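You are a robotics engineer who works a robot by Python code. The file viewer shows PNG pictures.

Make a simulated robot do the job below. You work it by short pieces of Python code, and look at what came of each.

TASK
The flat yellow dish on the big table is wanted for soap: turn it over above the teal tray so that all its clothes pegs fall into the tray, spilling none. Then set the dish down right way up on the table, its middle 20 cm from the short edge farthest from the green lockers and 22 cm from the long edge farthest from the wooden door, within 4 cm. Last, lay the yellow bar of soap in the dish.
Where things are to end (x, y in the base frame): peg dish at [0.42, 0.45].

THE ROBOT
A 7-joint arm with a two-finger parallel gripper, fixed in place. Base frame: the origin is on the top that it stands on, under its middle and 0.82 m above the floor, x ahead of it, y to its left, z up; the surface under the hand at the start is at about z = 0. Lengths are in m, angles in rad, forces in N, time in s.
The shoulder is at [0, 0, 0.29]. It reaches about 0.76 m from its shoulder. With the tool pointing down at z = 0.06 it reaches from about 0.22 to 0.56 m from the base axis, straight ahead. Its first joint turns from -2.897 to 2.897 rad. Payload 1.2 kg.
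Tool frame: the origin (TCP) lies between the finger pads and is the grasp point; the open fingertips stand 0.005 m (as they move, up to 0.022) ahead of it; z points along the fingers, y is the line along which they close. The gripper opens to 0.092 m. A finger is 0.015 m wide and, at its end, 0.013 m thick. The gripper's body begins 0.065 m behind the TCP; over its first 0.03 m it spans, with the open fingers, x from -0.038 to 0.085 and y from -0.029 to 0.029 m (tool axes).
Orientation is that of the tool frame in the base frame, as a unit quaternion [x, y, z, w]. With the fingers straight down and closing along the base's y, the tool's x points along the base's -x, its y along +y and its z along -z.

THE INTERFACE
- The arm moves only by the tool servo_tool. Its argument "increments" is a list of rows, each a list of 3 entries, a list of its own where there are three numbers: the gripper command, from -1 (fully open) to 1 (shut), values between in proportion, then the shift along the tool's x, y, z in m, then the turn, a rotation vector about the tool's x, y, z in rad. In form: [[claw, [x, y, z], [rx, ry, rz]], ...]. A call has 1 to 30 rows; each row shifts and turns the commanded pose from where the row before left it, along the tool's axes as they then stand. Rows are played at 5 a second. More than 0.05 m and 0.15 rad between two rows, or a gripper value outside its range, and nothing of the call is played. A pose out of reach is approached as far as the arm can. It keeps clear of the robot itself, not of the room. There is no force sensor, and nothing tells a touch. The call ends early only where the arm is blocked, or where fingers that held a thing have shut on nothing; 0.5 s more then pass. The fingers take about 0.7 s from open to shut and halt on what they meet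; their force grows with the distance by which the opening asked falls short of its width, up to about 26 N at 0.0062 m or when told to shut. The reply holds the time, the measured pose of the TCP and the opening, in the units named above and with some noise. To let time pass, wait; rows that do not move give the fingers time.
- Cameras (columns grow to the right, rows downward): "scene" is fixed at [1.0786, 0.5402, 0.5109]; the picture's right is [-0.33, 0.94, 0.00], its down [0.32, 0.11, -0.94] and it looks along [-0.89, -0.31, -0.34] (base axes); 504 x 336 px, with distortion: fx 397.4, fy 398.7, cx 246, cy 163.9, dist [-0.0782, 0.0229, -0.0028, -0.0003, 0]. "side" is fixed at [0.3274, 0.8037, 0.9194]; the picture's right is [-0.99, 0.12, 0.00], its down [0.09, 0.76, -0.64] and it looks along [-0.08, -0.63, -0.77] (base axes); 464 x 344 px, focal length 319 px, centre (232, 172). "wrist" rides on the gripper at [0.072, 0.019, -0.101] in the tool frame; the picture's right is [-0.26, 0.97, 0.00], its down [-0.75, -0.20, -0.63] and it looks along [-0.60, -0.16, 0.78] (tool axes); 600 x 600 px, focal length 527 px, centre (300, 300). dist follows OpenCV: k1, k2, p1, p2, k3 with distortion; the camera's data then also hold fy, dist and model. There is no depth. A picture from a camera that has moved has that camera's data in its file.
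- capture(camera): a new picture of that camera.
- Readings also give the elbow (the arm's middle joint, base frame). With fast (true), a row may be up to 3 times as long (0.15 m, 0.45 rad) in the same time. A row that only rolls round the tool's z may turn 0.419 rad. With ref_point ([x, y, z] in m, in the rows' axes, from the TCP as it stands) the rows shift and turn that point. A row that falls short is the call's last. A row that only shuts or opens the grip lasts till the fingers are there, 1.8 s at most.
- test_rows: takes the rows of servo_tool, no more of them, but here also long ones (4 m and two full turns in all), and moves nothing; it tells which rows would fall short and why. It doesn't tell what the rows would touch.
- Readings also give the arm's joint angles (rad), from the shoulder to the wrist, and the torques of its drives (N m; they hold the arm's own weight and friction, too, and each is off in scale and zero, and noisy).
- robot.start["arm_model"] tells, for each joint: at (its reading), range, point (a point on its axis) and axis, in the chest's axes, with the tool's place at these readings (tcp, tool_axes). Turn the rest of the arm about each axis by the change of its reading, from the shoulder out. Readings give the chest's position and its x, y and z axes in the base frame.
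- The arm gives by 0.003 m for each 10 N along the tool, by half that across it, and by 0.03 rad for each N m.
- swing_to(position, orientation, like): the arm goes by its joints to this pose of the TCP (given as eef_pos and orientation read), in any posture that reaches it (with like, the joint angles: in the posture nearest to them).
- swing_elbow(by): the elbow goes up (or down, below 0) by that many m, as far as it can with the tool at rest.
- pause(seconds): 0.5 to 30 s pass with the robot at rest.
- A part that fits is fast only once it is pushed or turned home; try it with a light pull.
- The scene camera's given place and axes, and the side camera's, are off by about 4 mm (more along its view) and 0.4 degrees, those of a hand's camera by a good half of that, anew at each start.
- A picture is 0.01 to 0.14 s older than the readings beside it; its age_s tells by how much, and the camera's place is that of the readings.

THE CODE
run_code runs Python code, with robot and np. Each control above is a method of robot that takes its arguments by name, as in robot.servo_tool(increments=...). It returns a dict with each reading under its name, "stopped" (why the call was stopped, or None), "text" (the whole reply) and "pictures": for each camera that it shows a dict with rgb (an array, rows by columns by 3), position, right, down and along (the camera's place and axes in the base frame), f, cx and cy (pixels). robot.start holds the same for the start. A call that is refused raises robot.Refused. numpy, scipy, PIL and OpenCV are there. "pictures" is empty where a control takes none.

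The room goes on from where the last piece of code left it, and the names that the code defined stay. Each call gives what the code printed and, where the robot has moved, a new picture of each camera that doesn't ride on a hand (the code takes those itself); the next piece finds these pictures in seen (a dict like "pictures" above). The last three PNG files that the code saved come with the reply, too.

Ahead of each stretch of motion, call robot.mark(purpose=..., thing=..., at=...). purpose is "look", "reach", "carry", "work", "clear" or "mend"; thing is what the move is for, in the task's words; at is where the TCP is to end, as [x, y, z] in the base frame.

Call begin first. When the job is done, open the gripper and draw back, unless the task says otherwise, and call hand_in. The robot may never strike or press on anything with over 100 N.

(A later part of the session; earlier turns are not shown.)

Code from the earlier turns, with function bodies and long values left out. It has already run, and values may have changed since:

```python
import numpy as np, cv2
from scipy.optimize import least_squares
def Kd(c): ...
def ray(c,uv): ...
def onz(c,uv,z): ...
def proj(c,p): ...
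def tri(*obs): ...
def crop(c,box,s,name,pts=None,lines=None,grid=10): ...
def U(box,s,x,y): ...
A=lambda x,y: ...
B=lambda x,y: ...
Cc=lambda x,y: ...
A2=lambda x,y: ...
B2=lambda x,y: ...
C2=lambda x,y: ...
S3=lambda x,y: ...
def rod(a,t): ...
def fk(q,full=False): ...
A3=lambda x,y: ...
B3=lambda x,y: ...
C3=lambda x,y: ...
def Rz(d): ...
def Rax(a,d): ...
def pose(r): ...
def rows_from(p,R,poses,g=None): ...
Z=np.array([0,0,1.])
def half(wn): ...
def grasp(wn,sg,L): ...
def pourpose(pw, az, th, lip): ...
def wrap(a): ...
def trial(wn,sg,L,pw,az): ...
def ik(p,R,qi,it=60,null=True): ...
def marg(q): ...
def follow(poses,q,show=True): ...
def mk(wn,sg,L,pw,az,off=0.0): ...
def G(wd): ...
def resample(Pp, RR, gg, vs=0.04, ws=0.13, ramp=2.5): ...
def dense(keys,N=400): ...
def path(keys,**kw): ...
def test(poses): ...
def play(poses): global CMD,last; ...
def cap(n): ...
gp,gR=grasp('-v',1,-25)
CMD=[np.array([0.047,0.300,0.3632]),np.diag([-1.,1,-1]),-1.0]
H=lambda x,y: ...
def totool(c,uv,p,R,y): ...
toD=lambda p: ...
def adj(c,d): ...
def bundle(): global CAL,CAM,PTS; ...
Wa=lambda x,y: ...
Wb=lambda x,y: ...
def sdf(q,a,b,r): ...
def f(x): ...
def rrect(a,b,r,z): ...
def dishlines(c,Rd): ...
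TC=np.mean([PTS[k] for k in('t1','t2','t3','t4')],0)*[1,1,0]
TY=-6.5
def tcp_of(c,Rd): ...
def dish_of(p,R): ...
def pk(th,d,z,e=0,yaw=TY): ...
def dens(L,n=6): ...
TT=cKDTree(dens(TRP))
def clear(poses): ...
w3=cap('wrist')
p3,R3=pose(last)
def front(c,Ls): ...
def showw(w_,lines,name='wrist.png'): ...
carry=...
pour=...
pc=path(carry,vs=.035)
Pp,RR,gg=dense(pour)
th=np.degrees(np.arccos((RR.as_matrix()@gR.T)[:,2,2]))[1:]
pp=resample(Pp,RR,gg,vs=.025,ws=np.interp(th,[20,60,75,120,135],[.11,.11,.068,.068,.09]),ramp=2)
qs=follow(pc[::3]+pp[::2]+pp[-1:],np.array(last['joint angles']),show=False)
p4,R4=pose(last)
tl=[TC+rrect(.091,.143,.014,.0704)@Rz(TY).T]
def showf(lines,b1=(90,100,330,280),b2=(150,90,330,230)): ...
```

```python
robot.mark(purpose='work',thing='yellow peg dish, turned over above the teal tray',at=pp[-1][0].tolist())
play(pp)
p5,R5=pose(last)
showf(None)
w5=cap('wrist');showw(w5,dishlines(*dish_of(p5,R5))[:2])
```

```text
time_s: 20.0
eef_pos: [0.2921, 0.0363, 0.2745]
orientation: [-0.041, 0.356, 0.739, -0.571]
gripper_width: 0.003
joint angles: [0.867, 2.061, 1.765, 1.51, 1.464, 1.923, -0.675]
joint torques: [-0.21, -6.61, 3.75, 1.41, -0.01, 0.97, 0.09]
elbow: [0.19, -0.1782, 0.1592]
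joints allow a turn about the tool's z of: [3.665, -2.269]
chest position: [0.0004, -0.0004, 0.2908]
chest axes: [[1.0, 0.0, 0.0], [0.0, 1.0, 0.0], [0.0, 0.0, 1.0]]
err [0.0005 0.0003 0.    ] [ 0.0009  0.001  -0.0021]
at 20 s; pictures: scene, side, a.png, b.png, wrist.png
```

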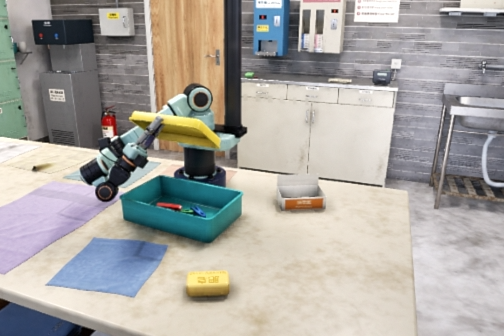

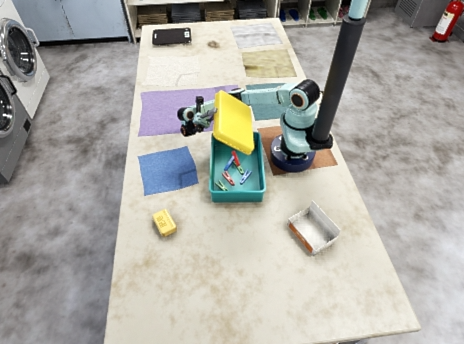

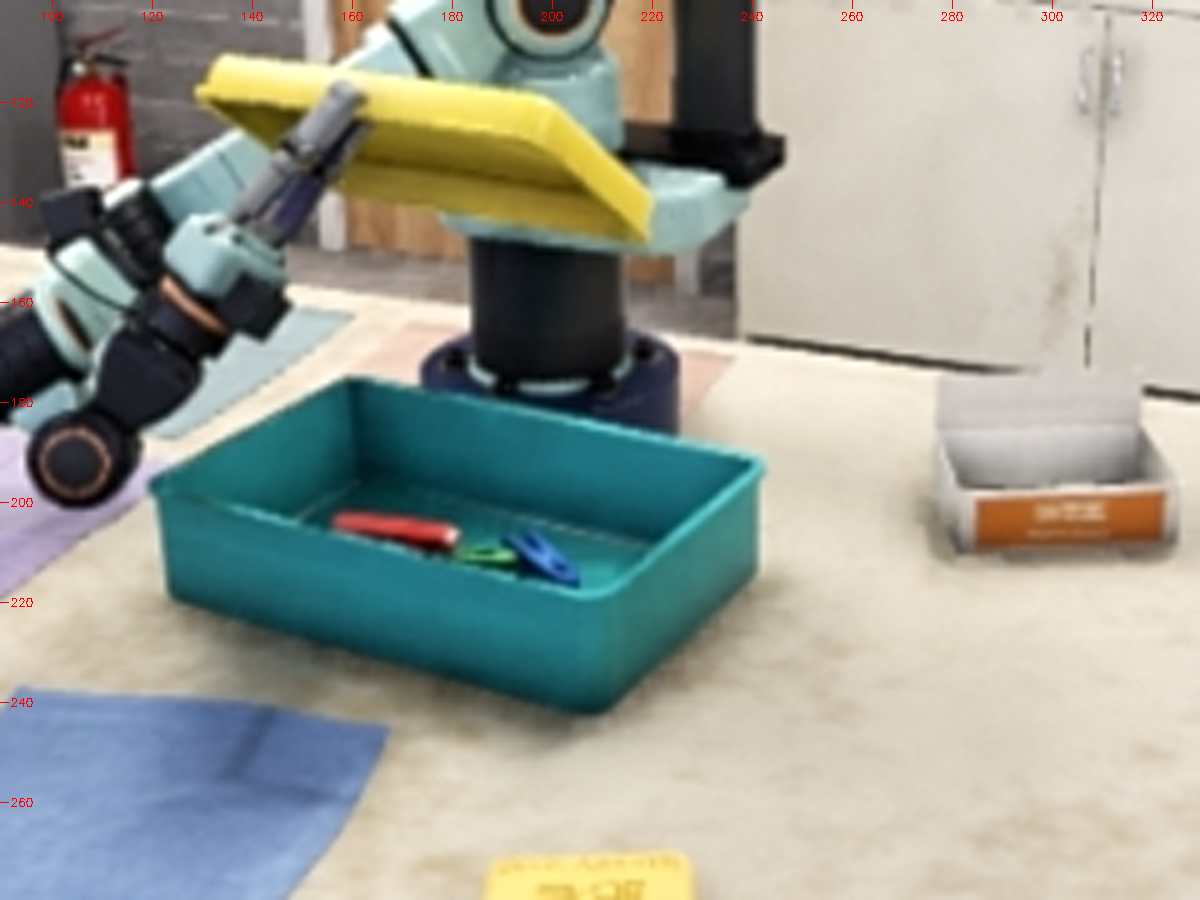

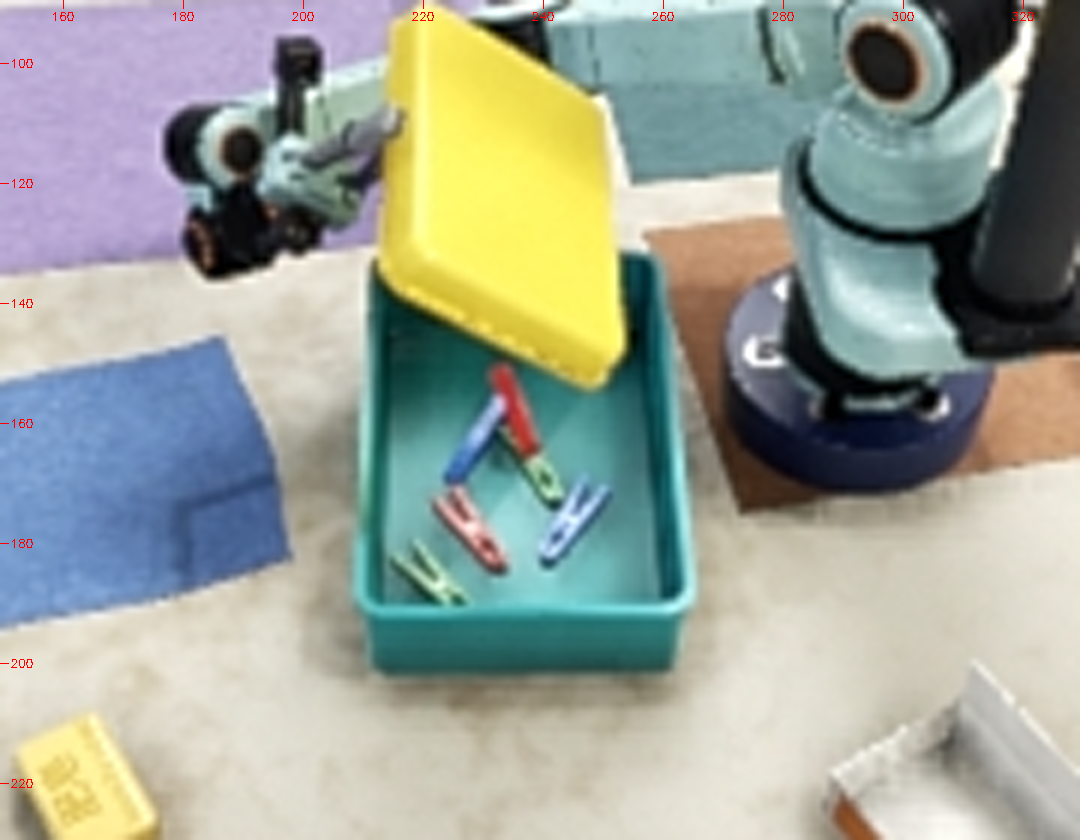

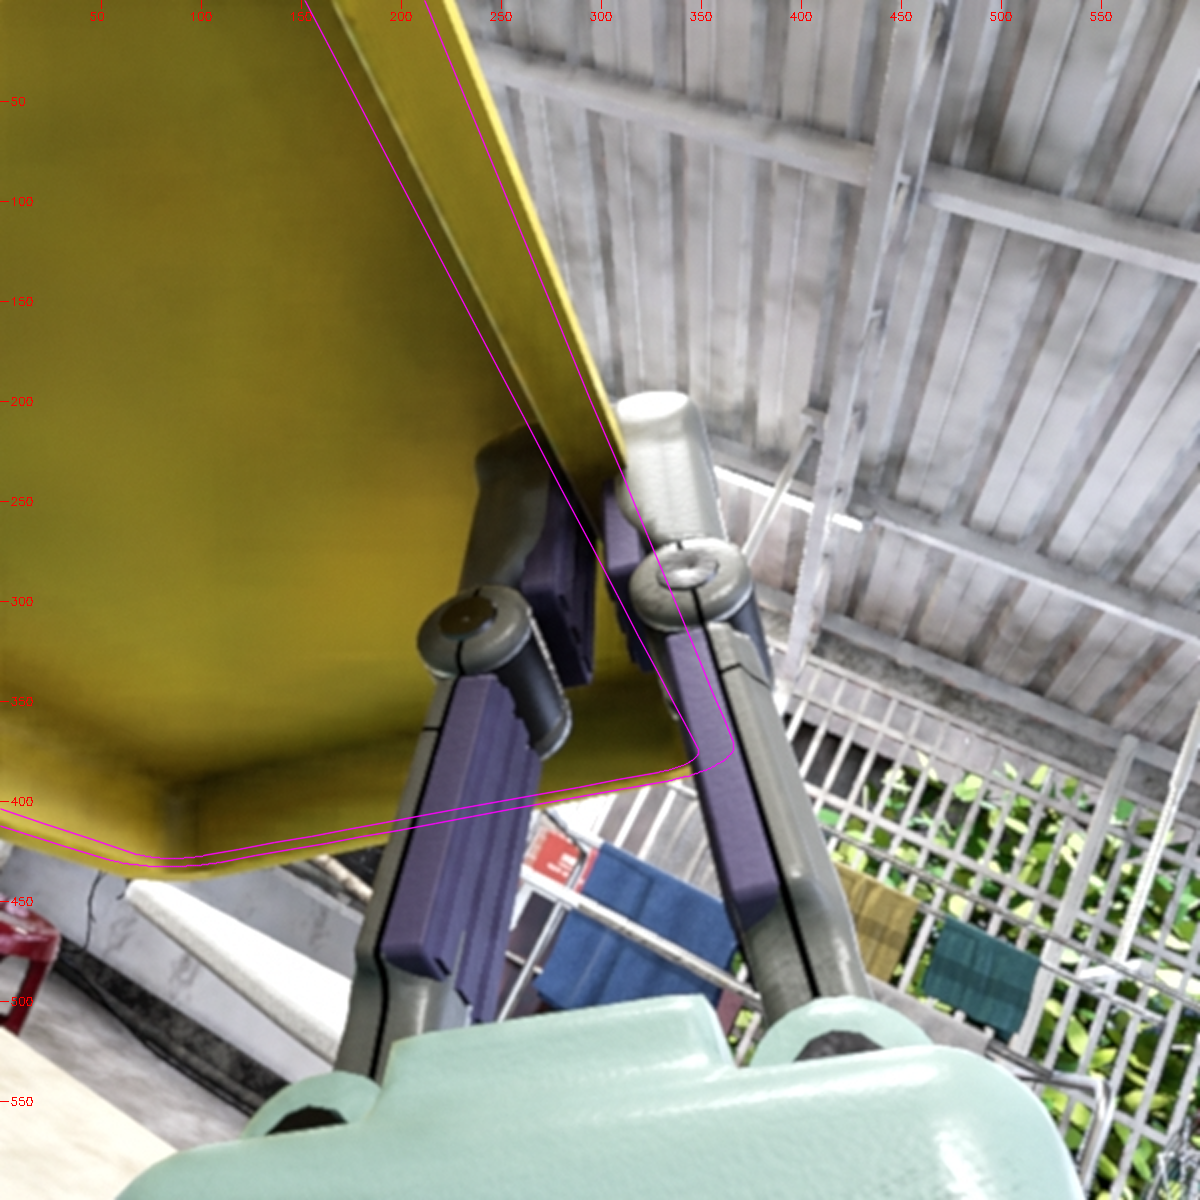

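```python
GC=np.array([0.418,0.448,0]);GY=-6.5
PP_,RP_,_=tcp_of(GC,Rz(GY))
def ok(th): return Rz(TY)@Rax([0,1,0],th)@gR
back=[tuple(CMD),(np.array([.28,.048,.262]),ok(120),1.),(np.array([.275,.09,.252]),ok(90),1.),(np.array([.29,.21,.215]),ok(50),1.),(np.array([.33,.37,.13]),ok(14),1.),(PP_+Z*.03,RP_,1.),(PP_,RP_,1.)]
Pp,RR,gg=dense(back)
pb=resample(Pp,RR,gg,vs=np.interp(Pp[1:,2],[.035,.09],[.014,.044]),ws=.14)
print(len(pb),test(pb));clear(pb[::2])
SC=np.mean([PTS[k] for k in('s1','s2','s3','s4')],0)*[1,1,0];SY=25.1;print(SC)
for L in (20,25):
    sR=grasp('-v',1,-L)[1]
    sp=GC+Rz(GY)@[0,-.008,0]
    more=[(PP_+Z*.07,RP_,-1),(SC+Rz(SY)@[0,-.004,.09],Rz(SY)@sR,-1),(SC+Rz(SY)@[0,-.004,.027],Rz(SY)@sR,-1),(SC+Rz(SY)@[0,-.004,.09],Rz(SY)@sR,-1),(sp+Z*.09,Rz(GY)@sR,-1),(sp+Z*.032,Rz(GY)@sR,-1)]
    print(L,test(back[1:]+more));_=follow(back[1:]+more,np.array(last['joint angles']))
```

```text
24 would fall short: row 5 (row 5: the arm would meet the robot's body; short by 0.007 m and 0.122 rad; another posture of the arm reaches the last pose)
th 142 lip [-0.036  0.     0.199] dish-tray 0.134 minz 0.195 hand 0.106 cam 0.166 wristz 0.115
th 129 lip [-0.024  0.005  0.169] dish-tray 0.105 minz 0.164 hand 0.133 cam 0.173 wristz 0.141
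th 113 lip [-0.     0.017  0.144] dish-tray 0.076 minz 0.137 hand 0.160 cam 0.185 wristz 0.181
th  97 lip [0.028 0.039 0.129] dish-tray 0.054 minz 0.122 hand 0.178 cam 0.198 wristz 0.230
th  82 lip [0.06 0.07 0.12] dish-tray 0.043 minz 0.113 hand 0.185 cam 0.207 wristz 0.255
th  66 lip [0.093 0.115 0.115] dish-tray 0.032 minz 0.102 hand 0.186 cam 0.209 wristz 0.256
th  51 lip [0.124 0.169 0.114] dish-tray 0.030 minz 0.096 hand 0.181 cam 0.204 wristz 0.251
th  37 lip [0.153 0.227 0.112] dish-tray 0.045 minz 0.089 hand 0.173 cam 0.187 wristz 0.236
th  23 lip [0.178 0.29  0.104] dish-tray 0.065 minz 0.079 hand 0.179 cam 0.159 wristz 0.209
th  11 lip [0.197 0.354 0.091] dish-tray 0.113 minz 0.065 hand 0.205 cam 0.145 wristz 0.173
th   0 lip [0.21  0.413 0.066] dish-tray 0.168 minz 0.040 hand 0.239 cam 0.159 wristz 0.126
th   0 lip [0.211 0.416 0.03 ] dish-tray 0.170 minz 0.004 hand 0.225 cam 0.149 wristz 0.089
[0.4839 0.2486 0.    ]
20 every row is in reach
1 [ 0.85  1.81  1.55  1.51  0.7   1.95 -0.38] m 0.06 j6 e 0.000 el [ 0.21 -0.19  0.22] wr [ 0.42 -0.05  0.17] tcp [0.28  0.048 0.262]
2 [ 0.74  1.48  1.38  1.54  0.22  1.82 -0.43] m 0.19 j6 e 0.000 el [ 0.23 -0.17  0.31] wr [ 0.44 -0.01  0.25] tcp [0.275 0.09  0.252]
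3 [ 0.41  1.04  1.09  1.61 -0.02  1.31 -0.66] m 0.70 j6 e 0.000 el [ 0.25 -0.08  0.43] wr [0.42 0.11 0.33] tcp [0.29  0.21  0.215]
4 [-0.23  0.99  0.75  1.44  0.17  0.7  -0.87] m 1.07 j2 e 0.000 el [0.24 0.08 0.43] wr [0.36 0.28 0.3 ] tcp [0.33 0.37 0.13]
5 [-0.55  1.2   0.59  1.13  0.28  0.51 -0.94] m 0.86 j2 e 0.000 el [0.23 0.16 0.37] wr [0.34 0.37 0.24] tcp [0.352 0.447 0.06 ]
6 [-0.56  1.27  0.57  1.1   0.26  0.47 -0.96] m 0.79 j2 e 0.000 el [0.23 0.17 0.35] wr [0.34 0.37 0.21] tcp [0.352 0.447 0.03 ]
7 [-0.54  1.11  0.6   1.15  0.3   0.58 -0.93] m 0.95 j2 e 0.000 el [0.22 0.15 0.4 ] wr [0.34 0.37 0.28] tcp [0.352 0.447 0.1  ]
8 [-0.23  1.28  0.33  0.7  -0.09  1.21 -1.59] m 0.67 j4 e 0.000 el [0.28 0.07 0.35] wr [0.51 0.18 0.27] tcp [0.486 0.245 0.09 ]
9 [-0.25  1.43  0.31  0.62 -0.1   1.15 -1.62] m 0.58 j4 e 0.000 el [0.28 0.08 0.3 ] wr [0.51 0.18 0.21] tcp [0.486 0.245 0.027]
10 [-0.23  1.28  0.32  0.7  -0.1   1.21 -1.58] m 0.67 j4 e 0.000 el [0.28 0.07 0.35] wr [0.51 0.18 0.27] tcp [0.486 0.245 0.09 ]
11 [-0.67  1.35  0.4   0.53  0.28  0.99 -1.01] m 0.49 j4 e 0.000 el [0.22 0.19 0.33] wr [0.41 0.37 0.27] tcp [0.417 0.44  0.09 ]
12 [-0.68  1.51  0.37  0.42  0.21  0.95 -0.98] m 0.39 j4 e 0.000 el [0.22 0.19 0.28] wr [0.41 0.37 0.22] tcp [0.417 0.44  0.032]
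25 every row is in reach
1 [ 0.85  1.81  1.55  1.51  0.7   1.95 -0.38] m 0.06 j6 e 0.000 el [ 0.21 -0.19  0.22] wr [ 0.42 -0.05  0.17] tcp [0.28  0.048 0.262]
2 [ 0.74  1.48  1.38  1.54  0.22  1.82 -0.43] m 0.19 j6 e 0.000 el [ 0.23 -0.17  0.31] wr [ 0.44 -0.01  0.25] tcp [0.275 0.09  0.252]
3 [ 0.41  1.04  1.09  1.61 -0.02  1.31 -0.66] m 0.70 j6 e 0.000 el [ 0.25 -0.08  0.43] wr [0.42 0.11 0.33] tcp [0.29  0.21  0.215]
4 [-0.23  0.99  0.75  1.44  0.17  0.7  -0.87] m 1.07 j2 e 0.000 el [0.24 0.08 0.43] wr [0.36 0.28 0.3 ] tcp [0.33 0.37 0.13]
5 [-0.55  1.2   0.59  1.13  0.28  0.51 -0.94] m 0.86 j2 e 0.000 el [0.23 0.16 0.37] wr [0.34 0.37 0.24] tcp [0.352 0.447 0.06 ]
6 [-0.56  1.27  0.57  1.1   0.26  0.47 -0.96] m 0.79 j2 e 0.000 el [0.23 0.17 0.35] wr [0.34 0.37 0.21] tcp [0.352 0.447 0.03 ]
7 [-0.54  1.11  0.6   1.15  0.3   0.58 -0.93] m 0.95 j2 e 0.000 el [0.22 0.15 0.4 ] wr [0.34 0.37 0.28] tcp [0.352 0.447 0.1  ]
8 [-0.18  1.32  0.4   0.67 -0.14  1.24 -1.58] m 0.64 j4 e 0.000 el [0.28 0.06 0.34] wr [0.52 0.17 0.27] tcp [0.486 0.245 0.09 ]
9 [-0.2   1.48  0.38  0.56 -0.15  1.19 -1.62] m 0.53 j4 e 0.000 el [0.28 0.07 0.29] wr [0.52 0.17 0.2 ] tcp [0.486 0.245 0.027]
10 [-0.18  1.32  0.4   0.67 -0.15  1.24 -1.58] m 0.64 j4 e 0.000 el [0.28 0.06 0.34] wr [0.52 0.17 0.27] tcp [0.486 0.245 0.09 ]
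11 [-0.58  1.29  0.5   0.74  0.25  0.82 -1.02] m 0.70 j4 e 0.000 el [0.23 0.17 0.35] wr [0.41 0.36 0.27] tcp [0.417 0.44  0.09 ]
12 [-0.59  1.43  0.48  0.66  0.21  0.76 -1.03] m 0.62 j4 e 0.000 el [0.23 0.17 0.31] wr [0.41 0.36 0.21] tcp [0.417 0.44  0.032]
at 20 s; pictures: scene, side
```

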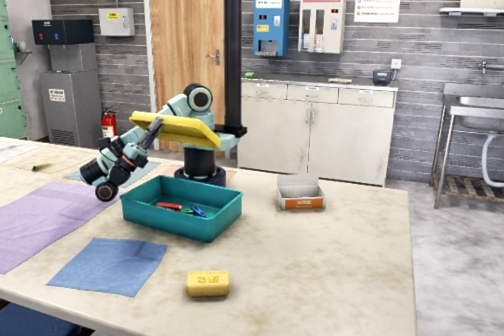

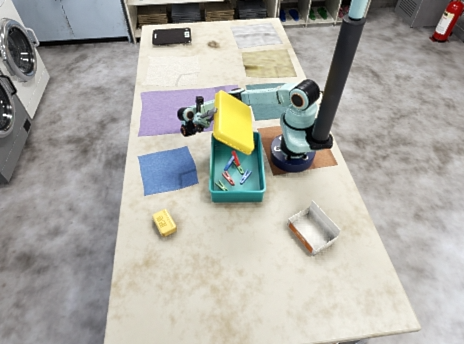

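```python
def ok(th,y=TY): return Rz(y)@Rax([0,1,0],th)@gR
back=[tuple(CMD),(np.array([.268,.036,.258]),ok(120,-9),1.),(np.array([.262,.062,.255]),ok(90,-9),1.),(np.array([.285,.19,.222]),ok(50),1.),(np.array([.33,.37,.13]),ok(14),1.),(PP_+Z*.03,RP_,1.),(PP_,RP_,1.)]
Pp,RR,gg=dense(back)
th=np.degrees(np.arccos(np.clip((RR.as_matrix()@gR.T)[:,2,2],-1,1)))[1:]
pb=resample(Pp,RR,gg,vs=np.interp(Pp[1:,2],[.035,.09],[.012,.044]),ws=np.interp(th,[80,120],[.135,.11]))
print(len(pb),test(pb));clear(pb[::2])
```

```text
27 every row is in reach
th 143 lip [-0.038  0.     0.2  ] dish-tray 0.134 minz 0.195 hand 0.102 cam 0.165 wristz 0.113
th 133 lip [-0.035  0.     0.173] dish-tray 0.110 minz 0.168 hand 0.117 cam 0.166 wristz 0.129
th 121 lip [-0.023  0.     0.151] dish-tray 0.090 minz 0.144 hand 0.138 cam 0.173 wristz 0.157
th 108 lip [-0.002  0.005  0.137] dish-tray 0.076 minz 0.130 hand 0.161 cam 0.185 wristz 0.194
th  95 lip [0.023 0.017 0.129] dish-tray 0.062 minz 0.121 hand 0.181 cam 0.200 wristz 0.239
th  80 lip [0.054 0.041 0.125] dish-tray 0.049 minz 0.117 hand 0.191 cam 0.212 wristz 0.261
th  66 lip [0.088 0.088 0.122] dish-tray 0.039 minz 0.108 hand 0.193 cam 0.215 wristz 0.263
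th  52 lip [0.12  0.144 0.121] dish-tray 0.034 minz 0.103 hand 0.188 cam 0.211 wristz 0.258
th  39 lip [0.148 0.204 0.119] dish-tray 0.048 minz 0.097 hand 0.177 cam 0.197 wristz 0.245
th  26 lip [0.172 0.268 0.11 ] dish-tray 0.056 minz 0.085 hand 0.176 cam 0.169 wristz 0.219
th  15 lip [0.192 0.333 0.095] dish-tray 0.094 minz 0.070 hand 0.194 cam 0.145 wristz 0.185
th   3 lip [0.207 0.397 0.081] dish-tray 0.152 minz 0.055 hand 0.232 cam 0.155 wristz 0.147
th   0 lip [0.211 0.416 0.039] dish-tray 0.170 minz 0.013 hand 0.229 cam 0.151 wristz 0.098
th   0 lip [0.211 0.416 0.026] dish-tray 0.170 minz -0.000 hand 0.223 cam 0.148 wristz 0.085
at 20 s; pictures: scene, side
```

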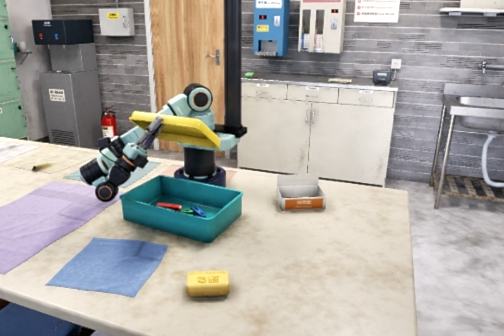

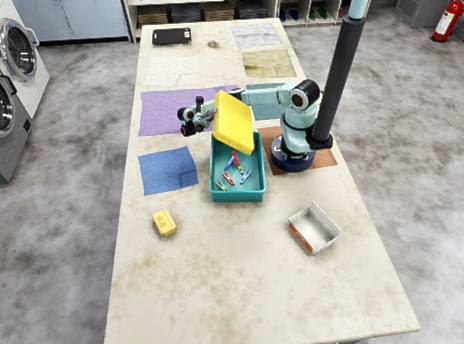

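```python
robot.mark(purpose='carry',thing='yellow peg dish',at=PP_.tolist())
play(pb)
p6,R6=pose(last)
print('dish',dish_of(p6,R6)[0])
showf(dishlines(GC,Rz(GY))[1:],b1=(170,190,410,336),b2=(110,190,280,335))
w6=cap('wrist');showw(w6,dishlines(GC,Rz(GY))[:2])
```

```text
time_s: 25.7
eef_pos: [0.3514, 0.4471, 0.0308]
orientation: [-0.65, 0.728, 0.145, 0.161]
gripper_width: 0.003
joint angles: [-0.534, 1.292, 0.656, 1.087, 0.347, 0.466, -1.033]
joint torques: [0.49, -10.62, 2.36, -2.32, -0.5, -0.19, 0.12]
elbow: [0.2349, 0.1604, 0.3442]
joints allow a turn about the tool's z of: [5.236, -4.014]
chest position: [0.0004, -0.0004, 0.2908]
chest axes: [[1.0, 0.0, 0.0], [0.0, 1.0, 0.0], [0.0, 0.0, 1.0]]
err [-0.0006 -0.0004  0.0003] [0.0008 0.0017 0.0008]
dish [0.4173 0.4477 0.0002]
at 26 s; pictures: scene, side, a.png, b.png, wrist.png
```

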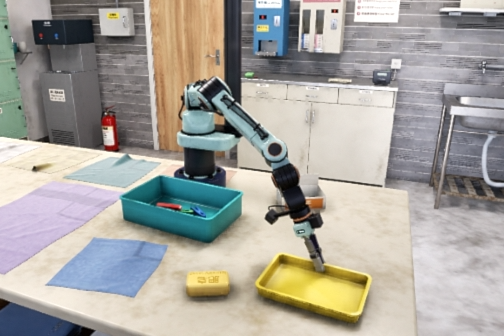

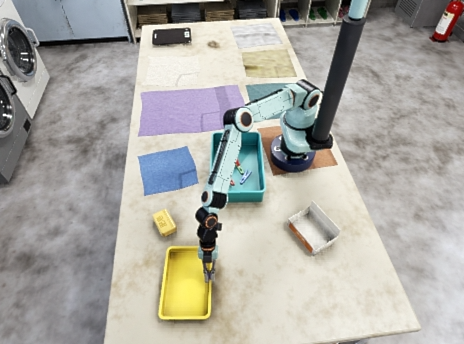

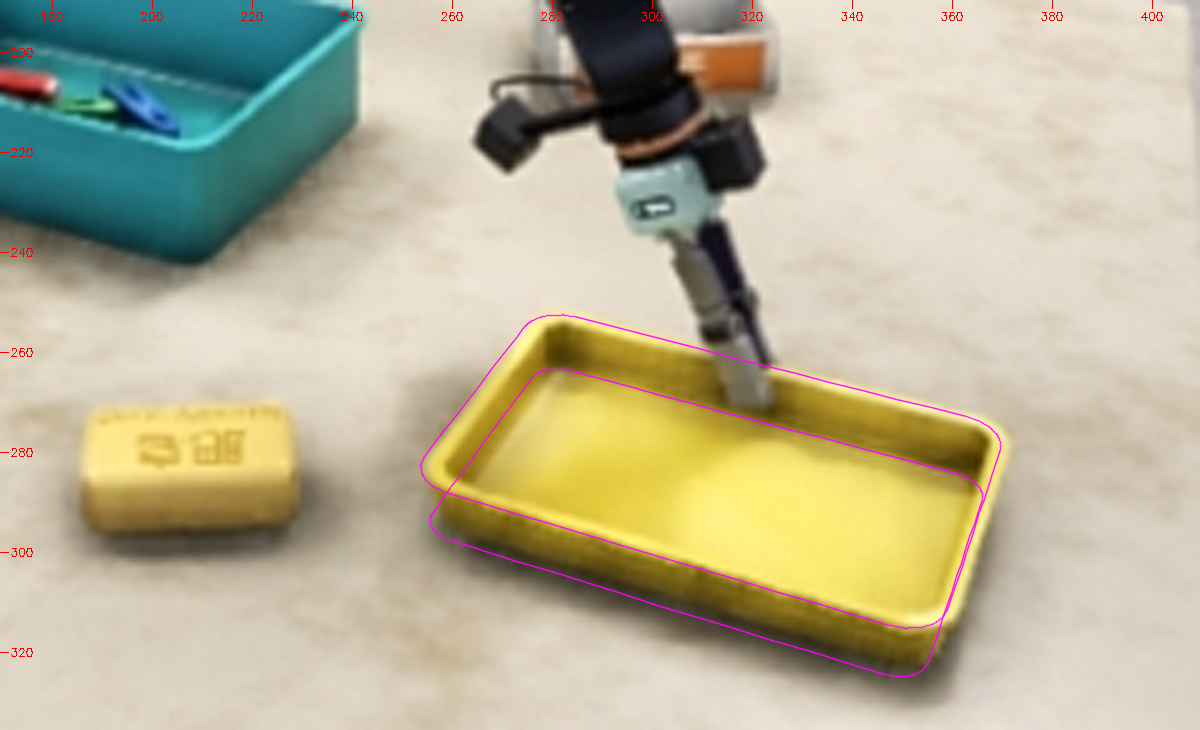

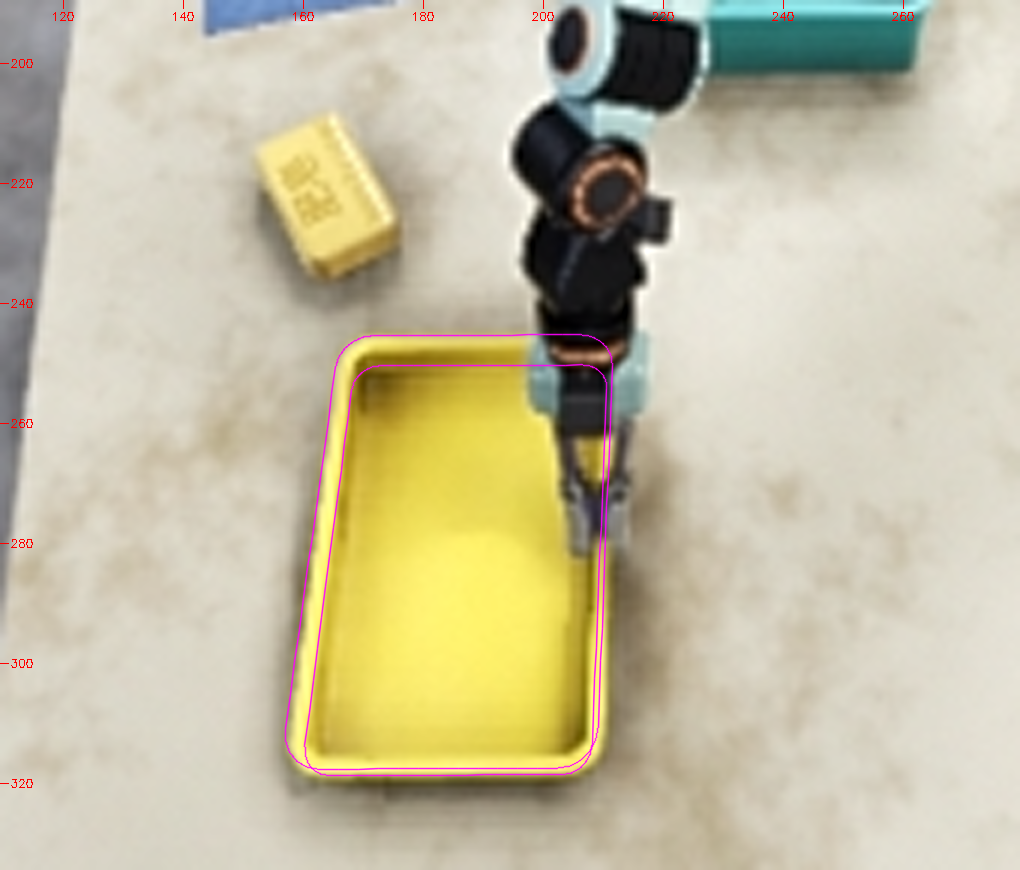

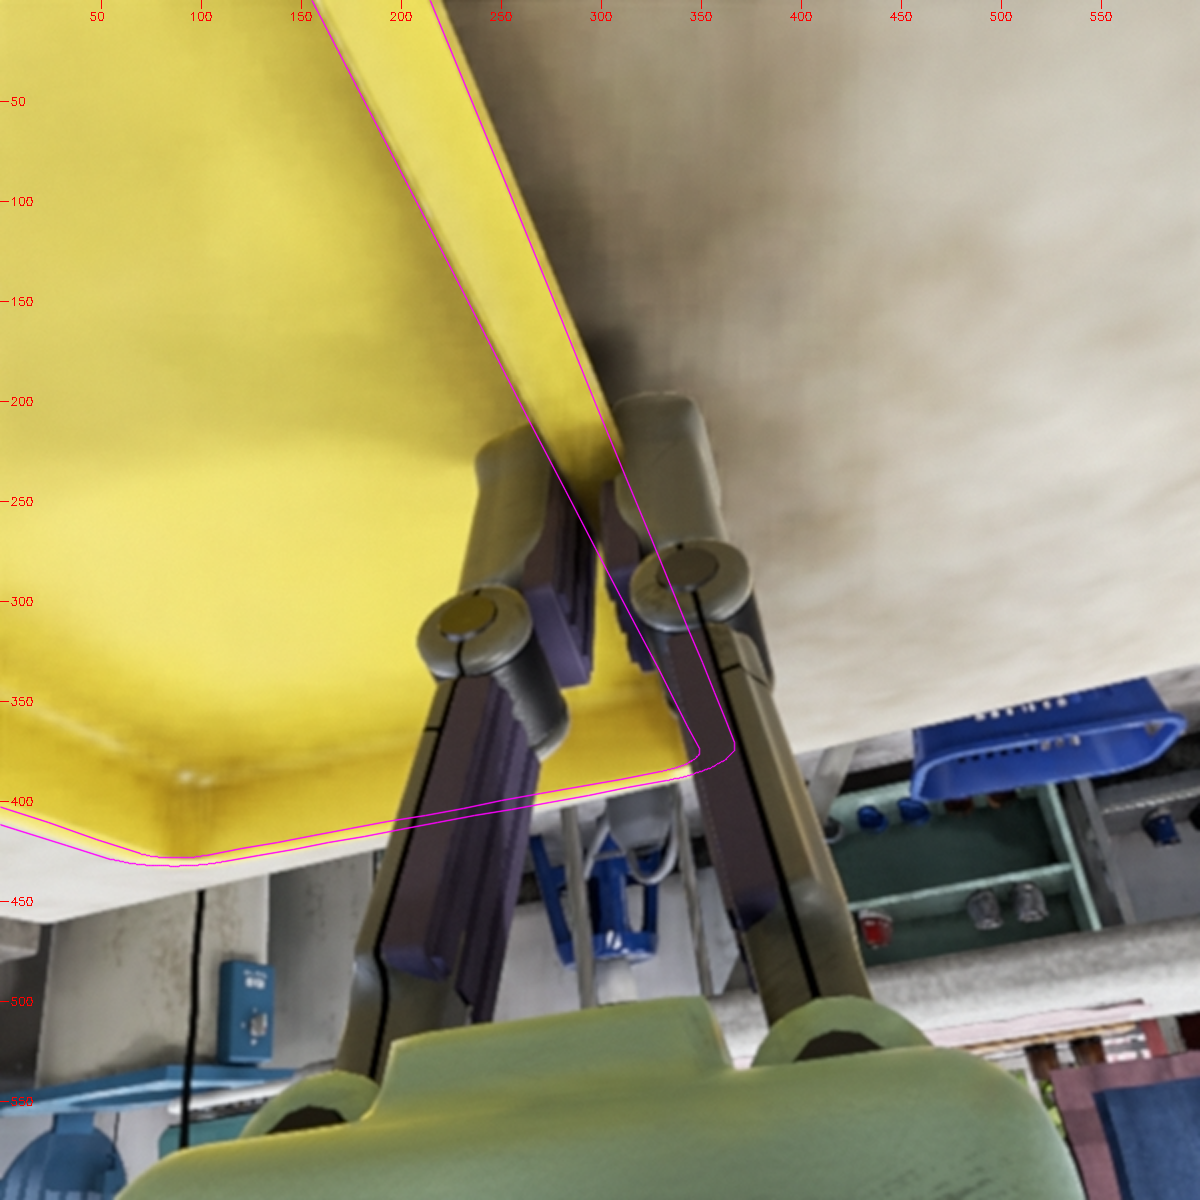

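```python
sR=grasp('-v',1,-23)[1];RS=Rz(SY)@sR;sg=np.array([0,-.004,.0255]);PS=SC+Rz(SY)@sg
rel=[(PP_,RP_,G(.028))]
keys=[rel[0],(PP_+[0,-.008,.04],RP_,G(.03)),(np.array([.42,.34,.10]),Rz(9)@sR,G(.075)),(PS-RS[:,2]*.055,RS,G(.075))]
pr=path(keys,vs=.038)
t=test(rel+pr);print(len(pr),t)
if t.startswith('every'):
    robot.mark(purpose='clear',thing='yellow peg dish',at=PP_.tolist());play(rel)
    robot.mark(purpose='reach',thing='yellow bar of soap',at=PS.tolist());play(pr)
p7,R7=pose(last);w7=cap('wrist')
def soaplines(c,Rd,a=.0235,b=.04): return [c+rrect(a,b,.006,z)@Rd.T for z in(.005,.026)]
showw(w7,soaplines(SC,Rz(SY))+dishlines(GC,Rz(GY))[1:2])
```

```text
11 every row is in reach
time_s: 26.4
eef_pos: [0.3518, 0.4464, 0.0303]
orientation: [-0.65, 0.728, 0.145, 0.161]
gripper_width: 0.028
joint angles: [-0.532, 1.293, 0.656, 1.091, 0.346, 0.463, -1.035]
joint torques: [0.18, -9.97, 2.18, -2.56, -0.49, -0.2, 0.0]
elbow: [0.2351, 0.1589, 0.3469]
joints allow a turn about the tool's z of: [5.236, -4.014]
chest position: [0.0004, -0.0004, 0.2908]
chest axes: [[1.0, 0.0, 0.0], [0.0, 1.0, 0.0], [0.0, 0.0, 1.0]]
err [-0.0002 -0.0011 -0.0002] [0.0008 0.0017 0.0008]
time_s: 29.1
eef_pos: [0.4936, 0.2258, 0.076]
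orientation: [0.827, -0.527, -0.168, -0.104]
gripper_width: 0.0744
joint angles: [-0.169, 1.346, 0.396, 0.644, -0.019, 1.243, -1.714]
joint torques: [-0.11, -10.68, 0.85, -3.13, -0.3, -0.06, 0.01]
elbow: [0.2813, 0.0585, 0.3305]
joints allow a turn about the tool's z of: [5.411, -1.92]
chest position: [0.0004, -0.0004, 0.2908]
chest axes: [[1.0, 0.0, 0.0], [0.0, 1.0, 0.0], [0.0, 0.0, 1.0]]
err [-0.0011  0.0003 -0.0001] [-0.0056  0.003  -0.001 ]
at 29 s; pictures: scene, side, wrist.png
```

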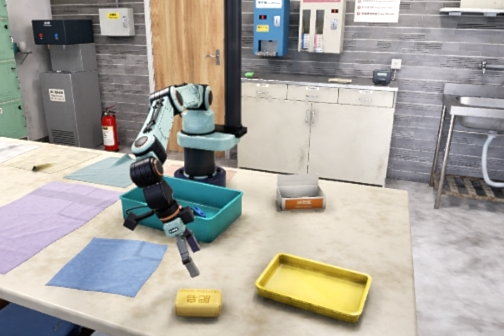

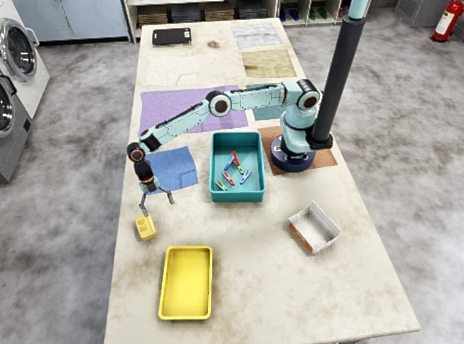

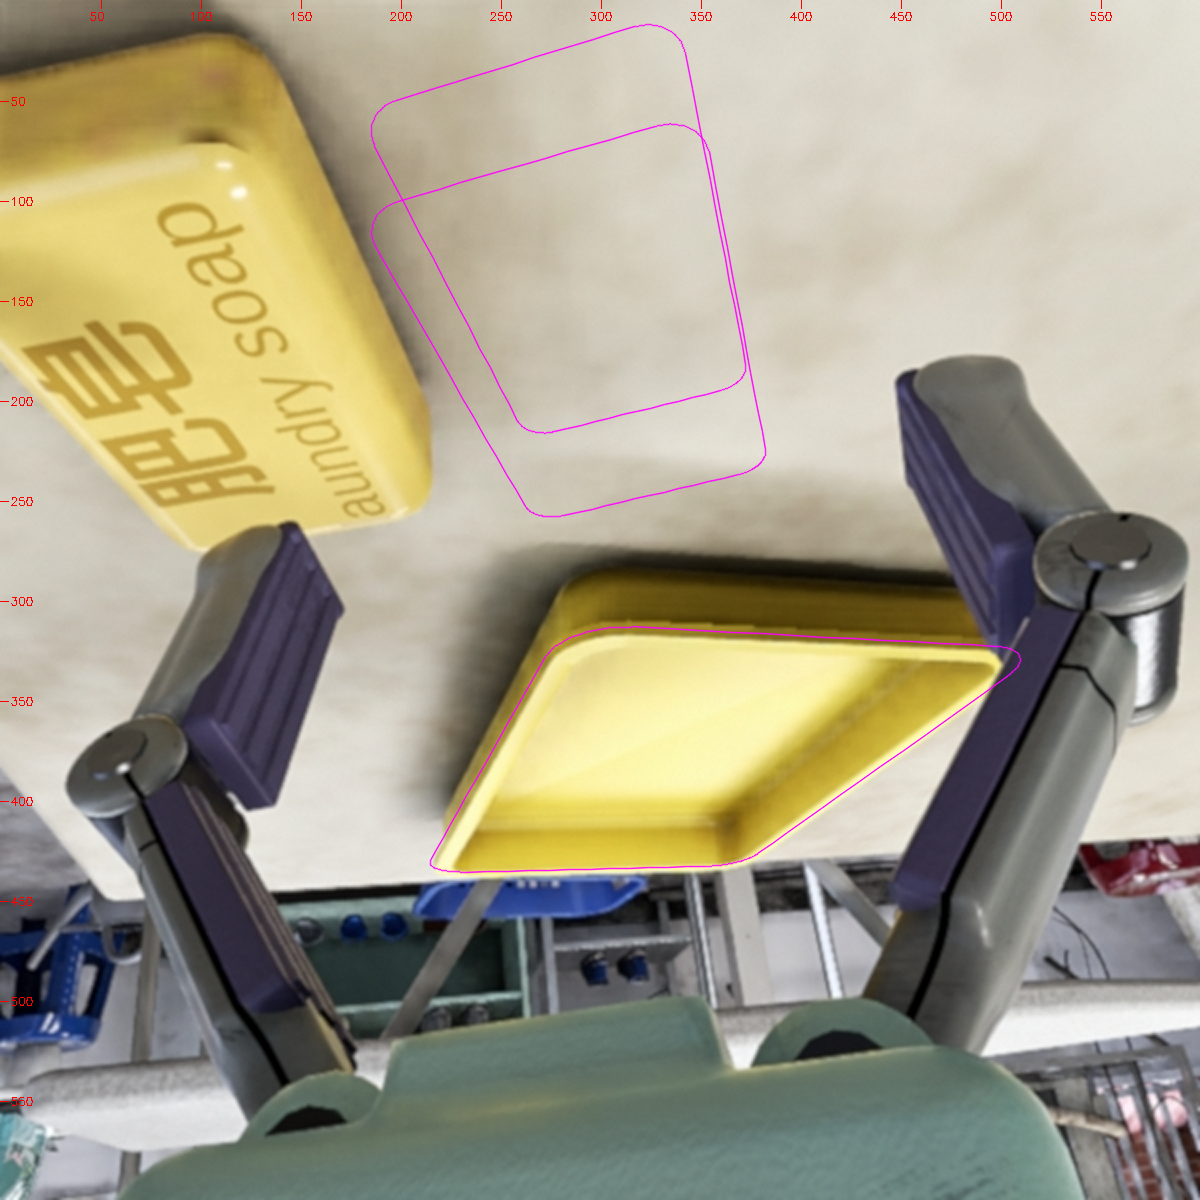

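```python
print('lowest planned tip z over soap',min((t[0]+t[1]@[.0075,0,.022])[2] for t in pr[4:]))
w7b=cap('wrist');s7=adj(cap('scene'),CAL['scene']);d7=adj(cap('side'),CAL['side']);c7=adj(w7b,CAL['wrist'])
print('diff',np.abs(w7b['rgb'][:280,:230].astype(float)-w7['rgb'][:280,:230]).mean())
crop(s7,(165,278,230,326),16,'a.png');crop(d7,(122,205,172,250),16,'b.png');crop(c7,(0,0,260,300),4,'c.png',grid=20)
```

```text
lowest planned tip z over soap 0.05294617670026099
diff 2.5406884057971015
at 29 s; pictures: a.png, b.png, c.png
```

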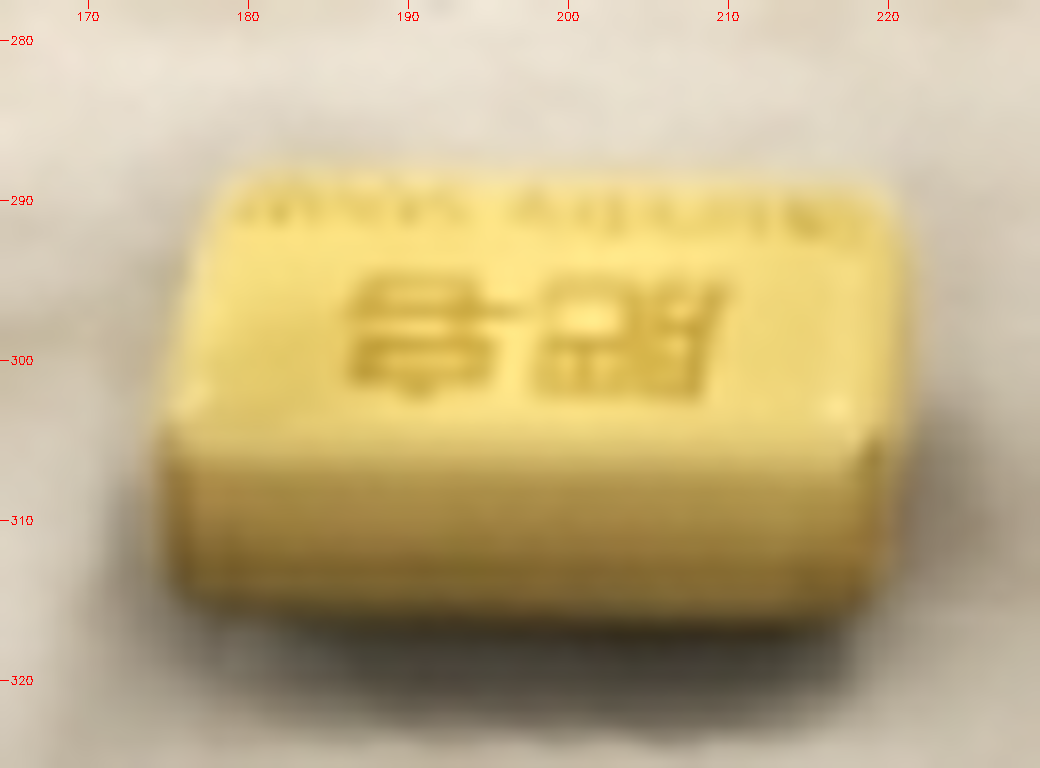

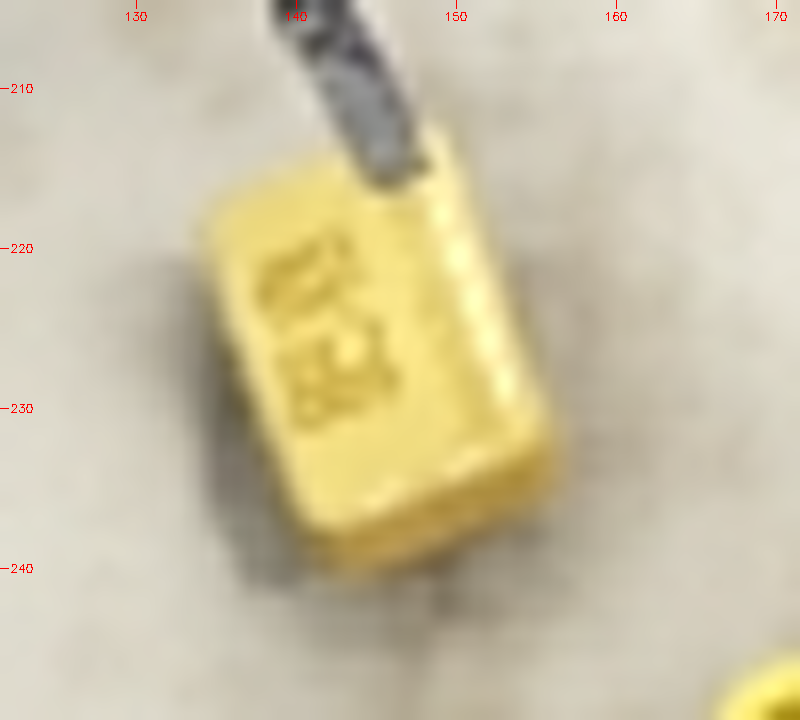

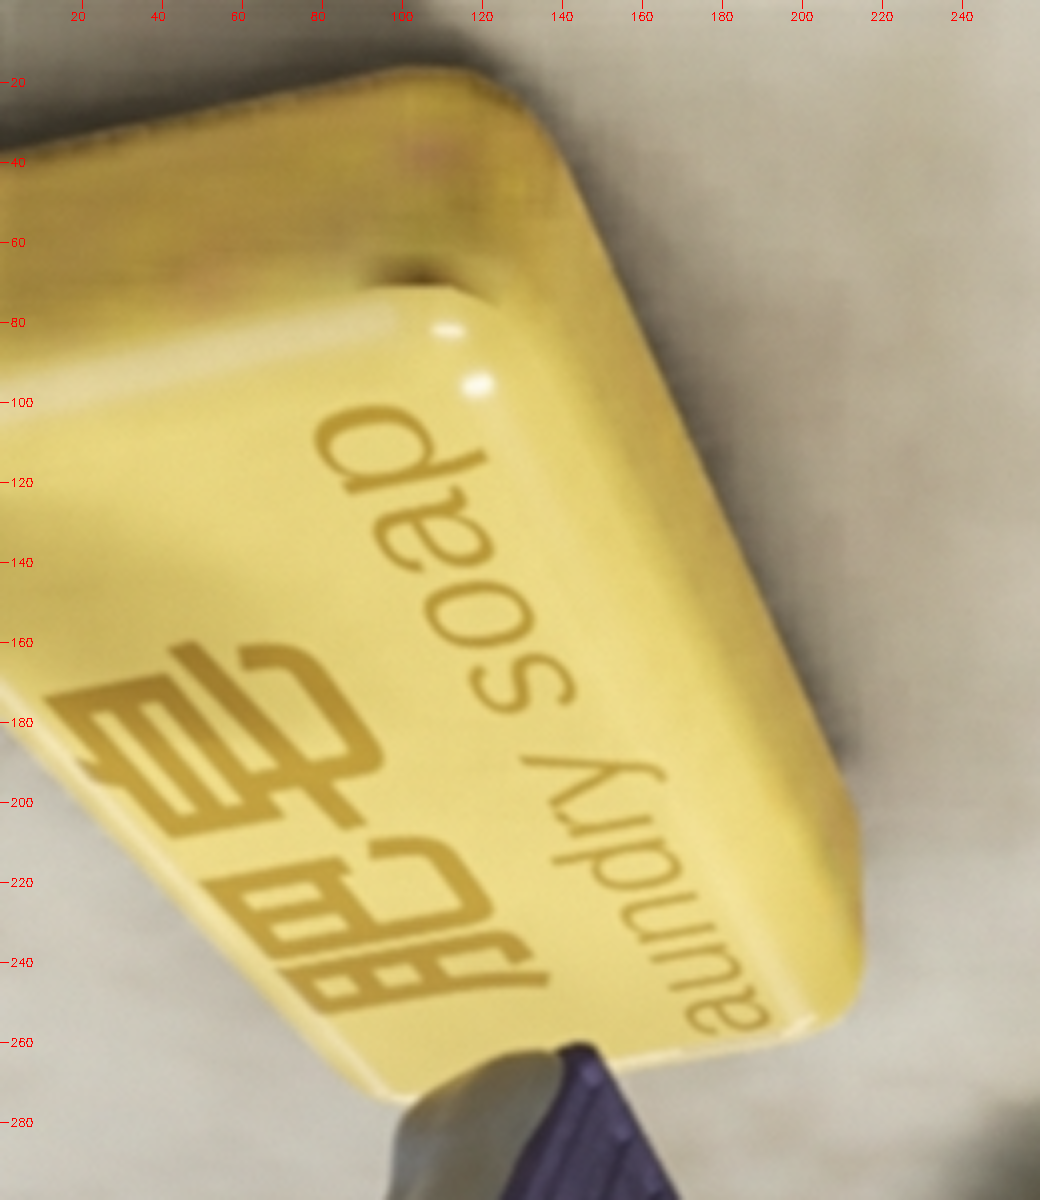

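```python
A7=lambda x,y:U((165,278),16,x,y);B7=lambda x,y:U((122,205),16,x,y);C7=lambda x,y:U((0,0),4,x,y)
sil=[(c7,C7(*u)) for u in [(10,155),(200,112),(420,65),(530,102),(620,275),(750,560),(840,765),(865,940),(845,1020),(700,1055),(400,1102),(200,897),(5,700)]]
sil+=[(s7,A7(*u)) for u in [(350,168),(750,180),(912,300),(893,530),(750,612),(300,603),(160,500),(180,305)]]
sil+=[(d7,B7(*u)) for u in [(280,172),(495,260),(558,470),(460,545),(255,400),(345,575)]]
old=[(CAM['w0'],C3(*u)) for u in [(350,252),(600,125),(740,212),(847,410),(600,592),(225,640),(110,460)]]+[(CAM['sc'],A3(*u)) for u in [(500,168),(868,400),(520,572),(183,440)]]
def sd3(q,h,r):
    d=np.abs(q)-(h-r);return np.linalg.norm(np.maximum(d,0),axis=1)+np.minimum(d.max(1),0)-r
def f(x):
    o=[];h=x[3:6]
    for L,(cx,cy,yaw) in((sil,x[:3]),(old,x[7:10])):
        c=np.array([cx,cy,h[2]])
        for cam,u in L:
            p,r=ray(cam,u);d=np.linalg.norm(c-p);X=p+np.outer(np.linspace(d-.06,d+.06,600),r)
            o.append(sd3((X-c)@Rz(yaw),h,x[6]).min()/(.0004+.4*d/cam['f']))
    return o
s=least_squares(f,[.536,.262,16,.0235,.04,.0155,.006,.484,.2486,25],x_scale=[.001,.001,1,.001,.001,.001,.001,.001,.001,1]);print(s.x,np.round(s.fun,1))
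SF=s.x;SC=np.array([SF[0],SF[1],0]);SY=SF[2]
print(tri((c7,C7(550,978)),(s7,A7(730,287))),tri((c7,C7(360,825)),(s7,A7(525,312))))
print('r',np.linalg.norm(SC))
for L in (0,10,20):
  for b in (0,8,12,16):
    Rt=Rz(SY)@Rax([0,1,0],-b)@grasp('-v',1,-L)[1];pt=SC+Z*.0155-Rt[:,2]*.011
    print('across',L,b,round(np.linalg.norm(pt-Rt[:,2]*.196-[0,0,.29]),3),test([(pt-Rt[:,2]*.05,Rt,-1),(pt,Rt,-1)]))
```

```text
[ 0.5437  0.2574 19.2186  0.025   0.0423  0.0163  0.0088  0.4842  0.2485 21.5742] [-0.7 -0.4 -0.3  0.2 -0.3 -0.1 -0.4 -0.1  0.8 -1.   0.4 -0.8  0.2 -0.1 -0.7 -0.3 -0.6 -0.1 -0.3  0.6  0.8  0.2  0.8 -0.5  0.2  0.4 -0.5 -0.1  0.2
  0.3  0.4  0.5  0.7  0.7  0.3  0.2  0.1 -0.4]
(array([0.5363, 0.2782, 0.0311]), [array([-0.4, -0.4]), array([ 0.1, -0.1])]) (array([0.549 , 0.2581, 0.0314]), [array([-0.8, -0.8]), array([ 0.1, -0.1])])
r 0.601566205090721
across 0 0 0.605 would fall short: row 1, 2 (row 1: the arm is stretched; short by 0.041 m and 0.279 rad; no clear posture reaches the last pose from here; it does with the tool turned by [0.175, -0.489, 0.0] rad about the base axes)
across 0 8 0.577 would fall short: row 1, 2 (row 1: the arm is stretched; short by 0.005 m and 0.035 rad; no clear posture reaches the last pose from here; it does with the tool turned by [0.175, -0.489, 0.0] rad about the base axes)
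across 0 12 0.563 every row is in reach
across 0 16 0.55 every row is in reach
across 10 0 0.603 would fall short: row 1, 2 (row 1: the arm is stretched; short by 0.041 m and 0.175 rad; no clear posture reaches the last pose from here; it does with the tool turned by [0.175, -0.489, -0.087] rad about the base axes)
across 10 8 0.575 would fall short: row 2 (row 2: the arm is stretched; short by 0.046 m and 0.0 rad; no clear posture reaches the last pose from here; it does with the tool turned by [0.175, -0.489, -0.087] rad about the base axes)
across 10 12 0.562 every row is in reach
across 10 16 0.548 every row is in reach
across 20 0 0.604 would fall short: row 1, 2 (row 1: the arm is stretched; short by 0.042 m and 0.07 rad; no clear posture reaches the last pose from here; it does with the tool turned by [0.157, -0.471, -0.175] rad about the base axes)
across 20 8 0.577 would fall short: row 1, 2 (row 1: the arm is stretched; short by 0.007 m and 0.017 rad; no clear posture reaches the last pose from here; it does with the tool turned by [0.192, -0.454, -0.175] rad about the base axes)
across 20 12 0.564 every row is in reach
across 20 16 0.552 every row is in reach
at 29 s; pictures: scene, side
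```

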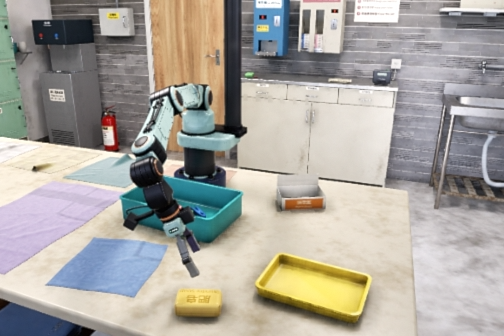

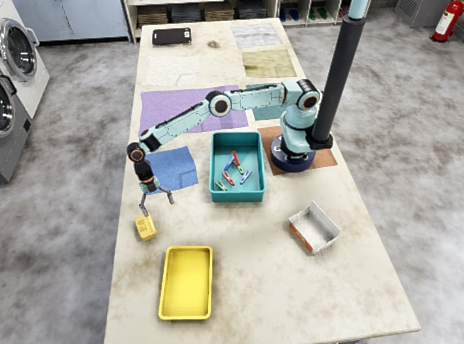

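```python
sR=grasp('-u',-1,-28)[1];RS=Rz(SY)@sR;sg=np.array([0,0,.017]);PS=SC+sg
EY=1.0;EC=GC+Rz(GY)@[0,-.008,0];PE=EC+sg+Z*.0055;RE=Rz(EY)@sR
pre=PS-RS[:,2]*.05
keys=[tuple(CMD),(np.array([.508,.24,.082]),Rz(SY-42)@grasp('-u',-1,-25.5)[1],-1.),(pre,RS,-1.)]
pr=path(keys,vs=.038,ws=.14)
more=[(PS,RS,-1),(PS+Z*.06,RS,-1),(PE+Z*.06,RE,-1),(PE,RE,-1)]
t=test(pr+more);print(len(pr),t);_=follow(keys[1:]+more,np.array(last['joint angles']))
print('lowest tip',min((x[0]+x[1]@[.0075,s_*.06,.014])[2] for x in pr for s_ in(1,-1)))
if t.startswith('every'):
    robot.mark(purpose='reach',thing='yellow bar of soap',at=PS.tolist());play(pr)
    p8,R8=pose(last);w8=cap('wrist')
    def soaplines(c,Rd): return [c+rrect(.025,.0423,.0088,z)@Rd.T for z in(.0088,.0238)]
    showw(w8,soaplines(SC,Rz(SY)))
```

```text
25 every row is in reach
1 [-0.42  1.25  0.6   0.88  1.04  0.4   0.18] m 0.42 j5 e 0.000 el [0.25 0.13 0.36] wr [0.43 0.27 0.26] tcp [0.508 0.24  0.082]
2 [-0.22  1.16  0.56  1.21  0.52  0.24 -0.28] m 0.90 j2 e 0.000 el [0.27 0.08 0.38] wr [0.43 0.22 0.23] tcp [0.522 0.25  0.061]
3 [-0.29  1.34  0.51  0.96  0.49  0.29 -0.33] m 0.72 j2 e 0.000 el [0.27 0.1  0.33] wr [0.46 0.23 0.19] tcp [0.544 0.257 0.017]
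4 [-0.27  1.2   0.53  1.03  0.53  0.36 -0.33] m 0.86 j2 e 0.000 el [0.27 0.09 0.37] wr [0.46 0.23 0.25] tcp [0.544 0.257 0.077]
5 [-0.98  1.44  0.09  0.41  0.77  0.84  0.26] m 0.37 j4 e 0.000 el [0.16 0.24 0.3 ] wr [0.33 0.44 0.26] tcp [0.417 0.44  0.082]
6 [-0.99  1.55 -0.04  0.4   0.54  0.82  0.51] m 0.37 j4 e 0.000 el [0.16 0.24 0.26] wr [0.33 0.44 0.2 ] tcp [0.417 0.44  0.022]
lowest tip 0.045265076622027195
time_s: 34.5
eef_pos: [0.5216, 0.2494, 0.0611]
orientation: [-0.164, 0.957, 0.04, 0.238]
gripper_width: 0.0916
joint angles: [-0.157, 1.213, 0.728, 1.19, 0.649, 0.183, -0.4]
joint torques: [0.35, -10.42, 1.87, -2.87, -0.34, -0.26, -0.07]
elbow: [0.2756, 0.0634, 0.3716]
joints allow a turn about the tool's z of: [4.363, -4.538]
chest position: [0.0004, -0.0004, 0.2908]
chest axes: [[1.0, 0.0, 0.0], [0.0, 1.0, 0.0], [0.0, 0.0, 1.0]]
err [ 0.     -0.0002 -0.    ] [-0.0019  0.0009  0.0036]
at 35 s; pictures: scene, side, wrist.png
```

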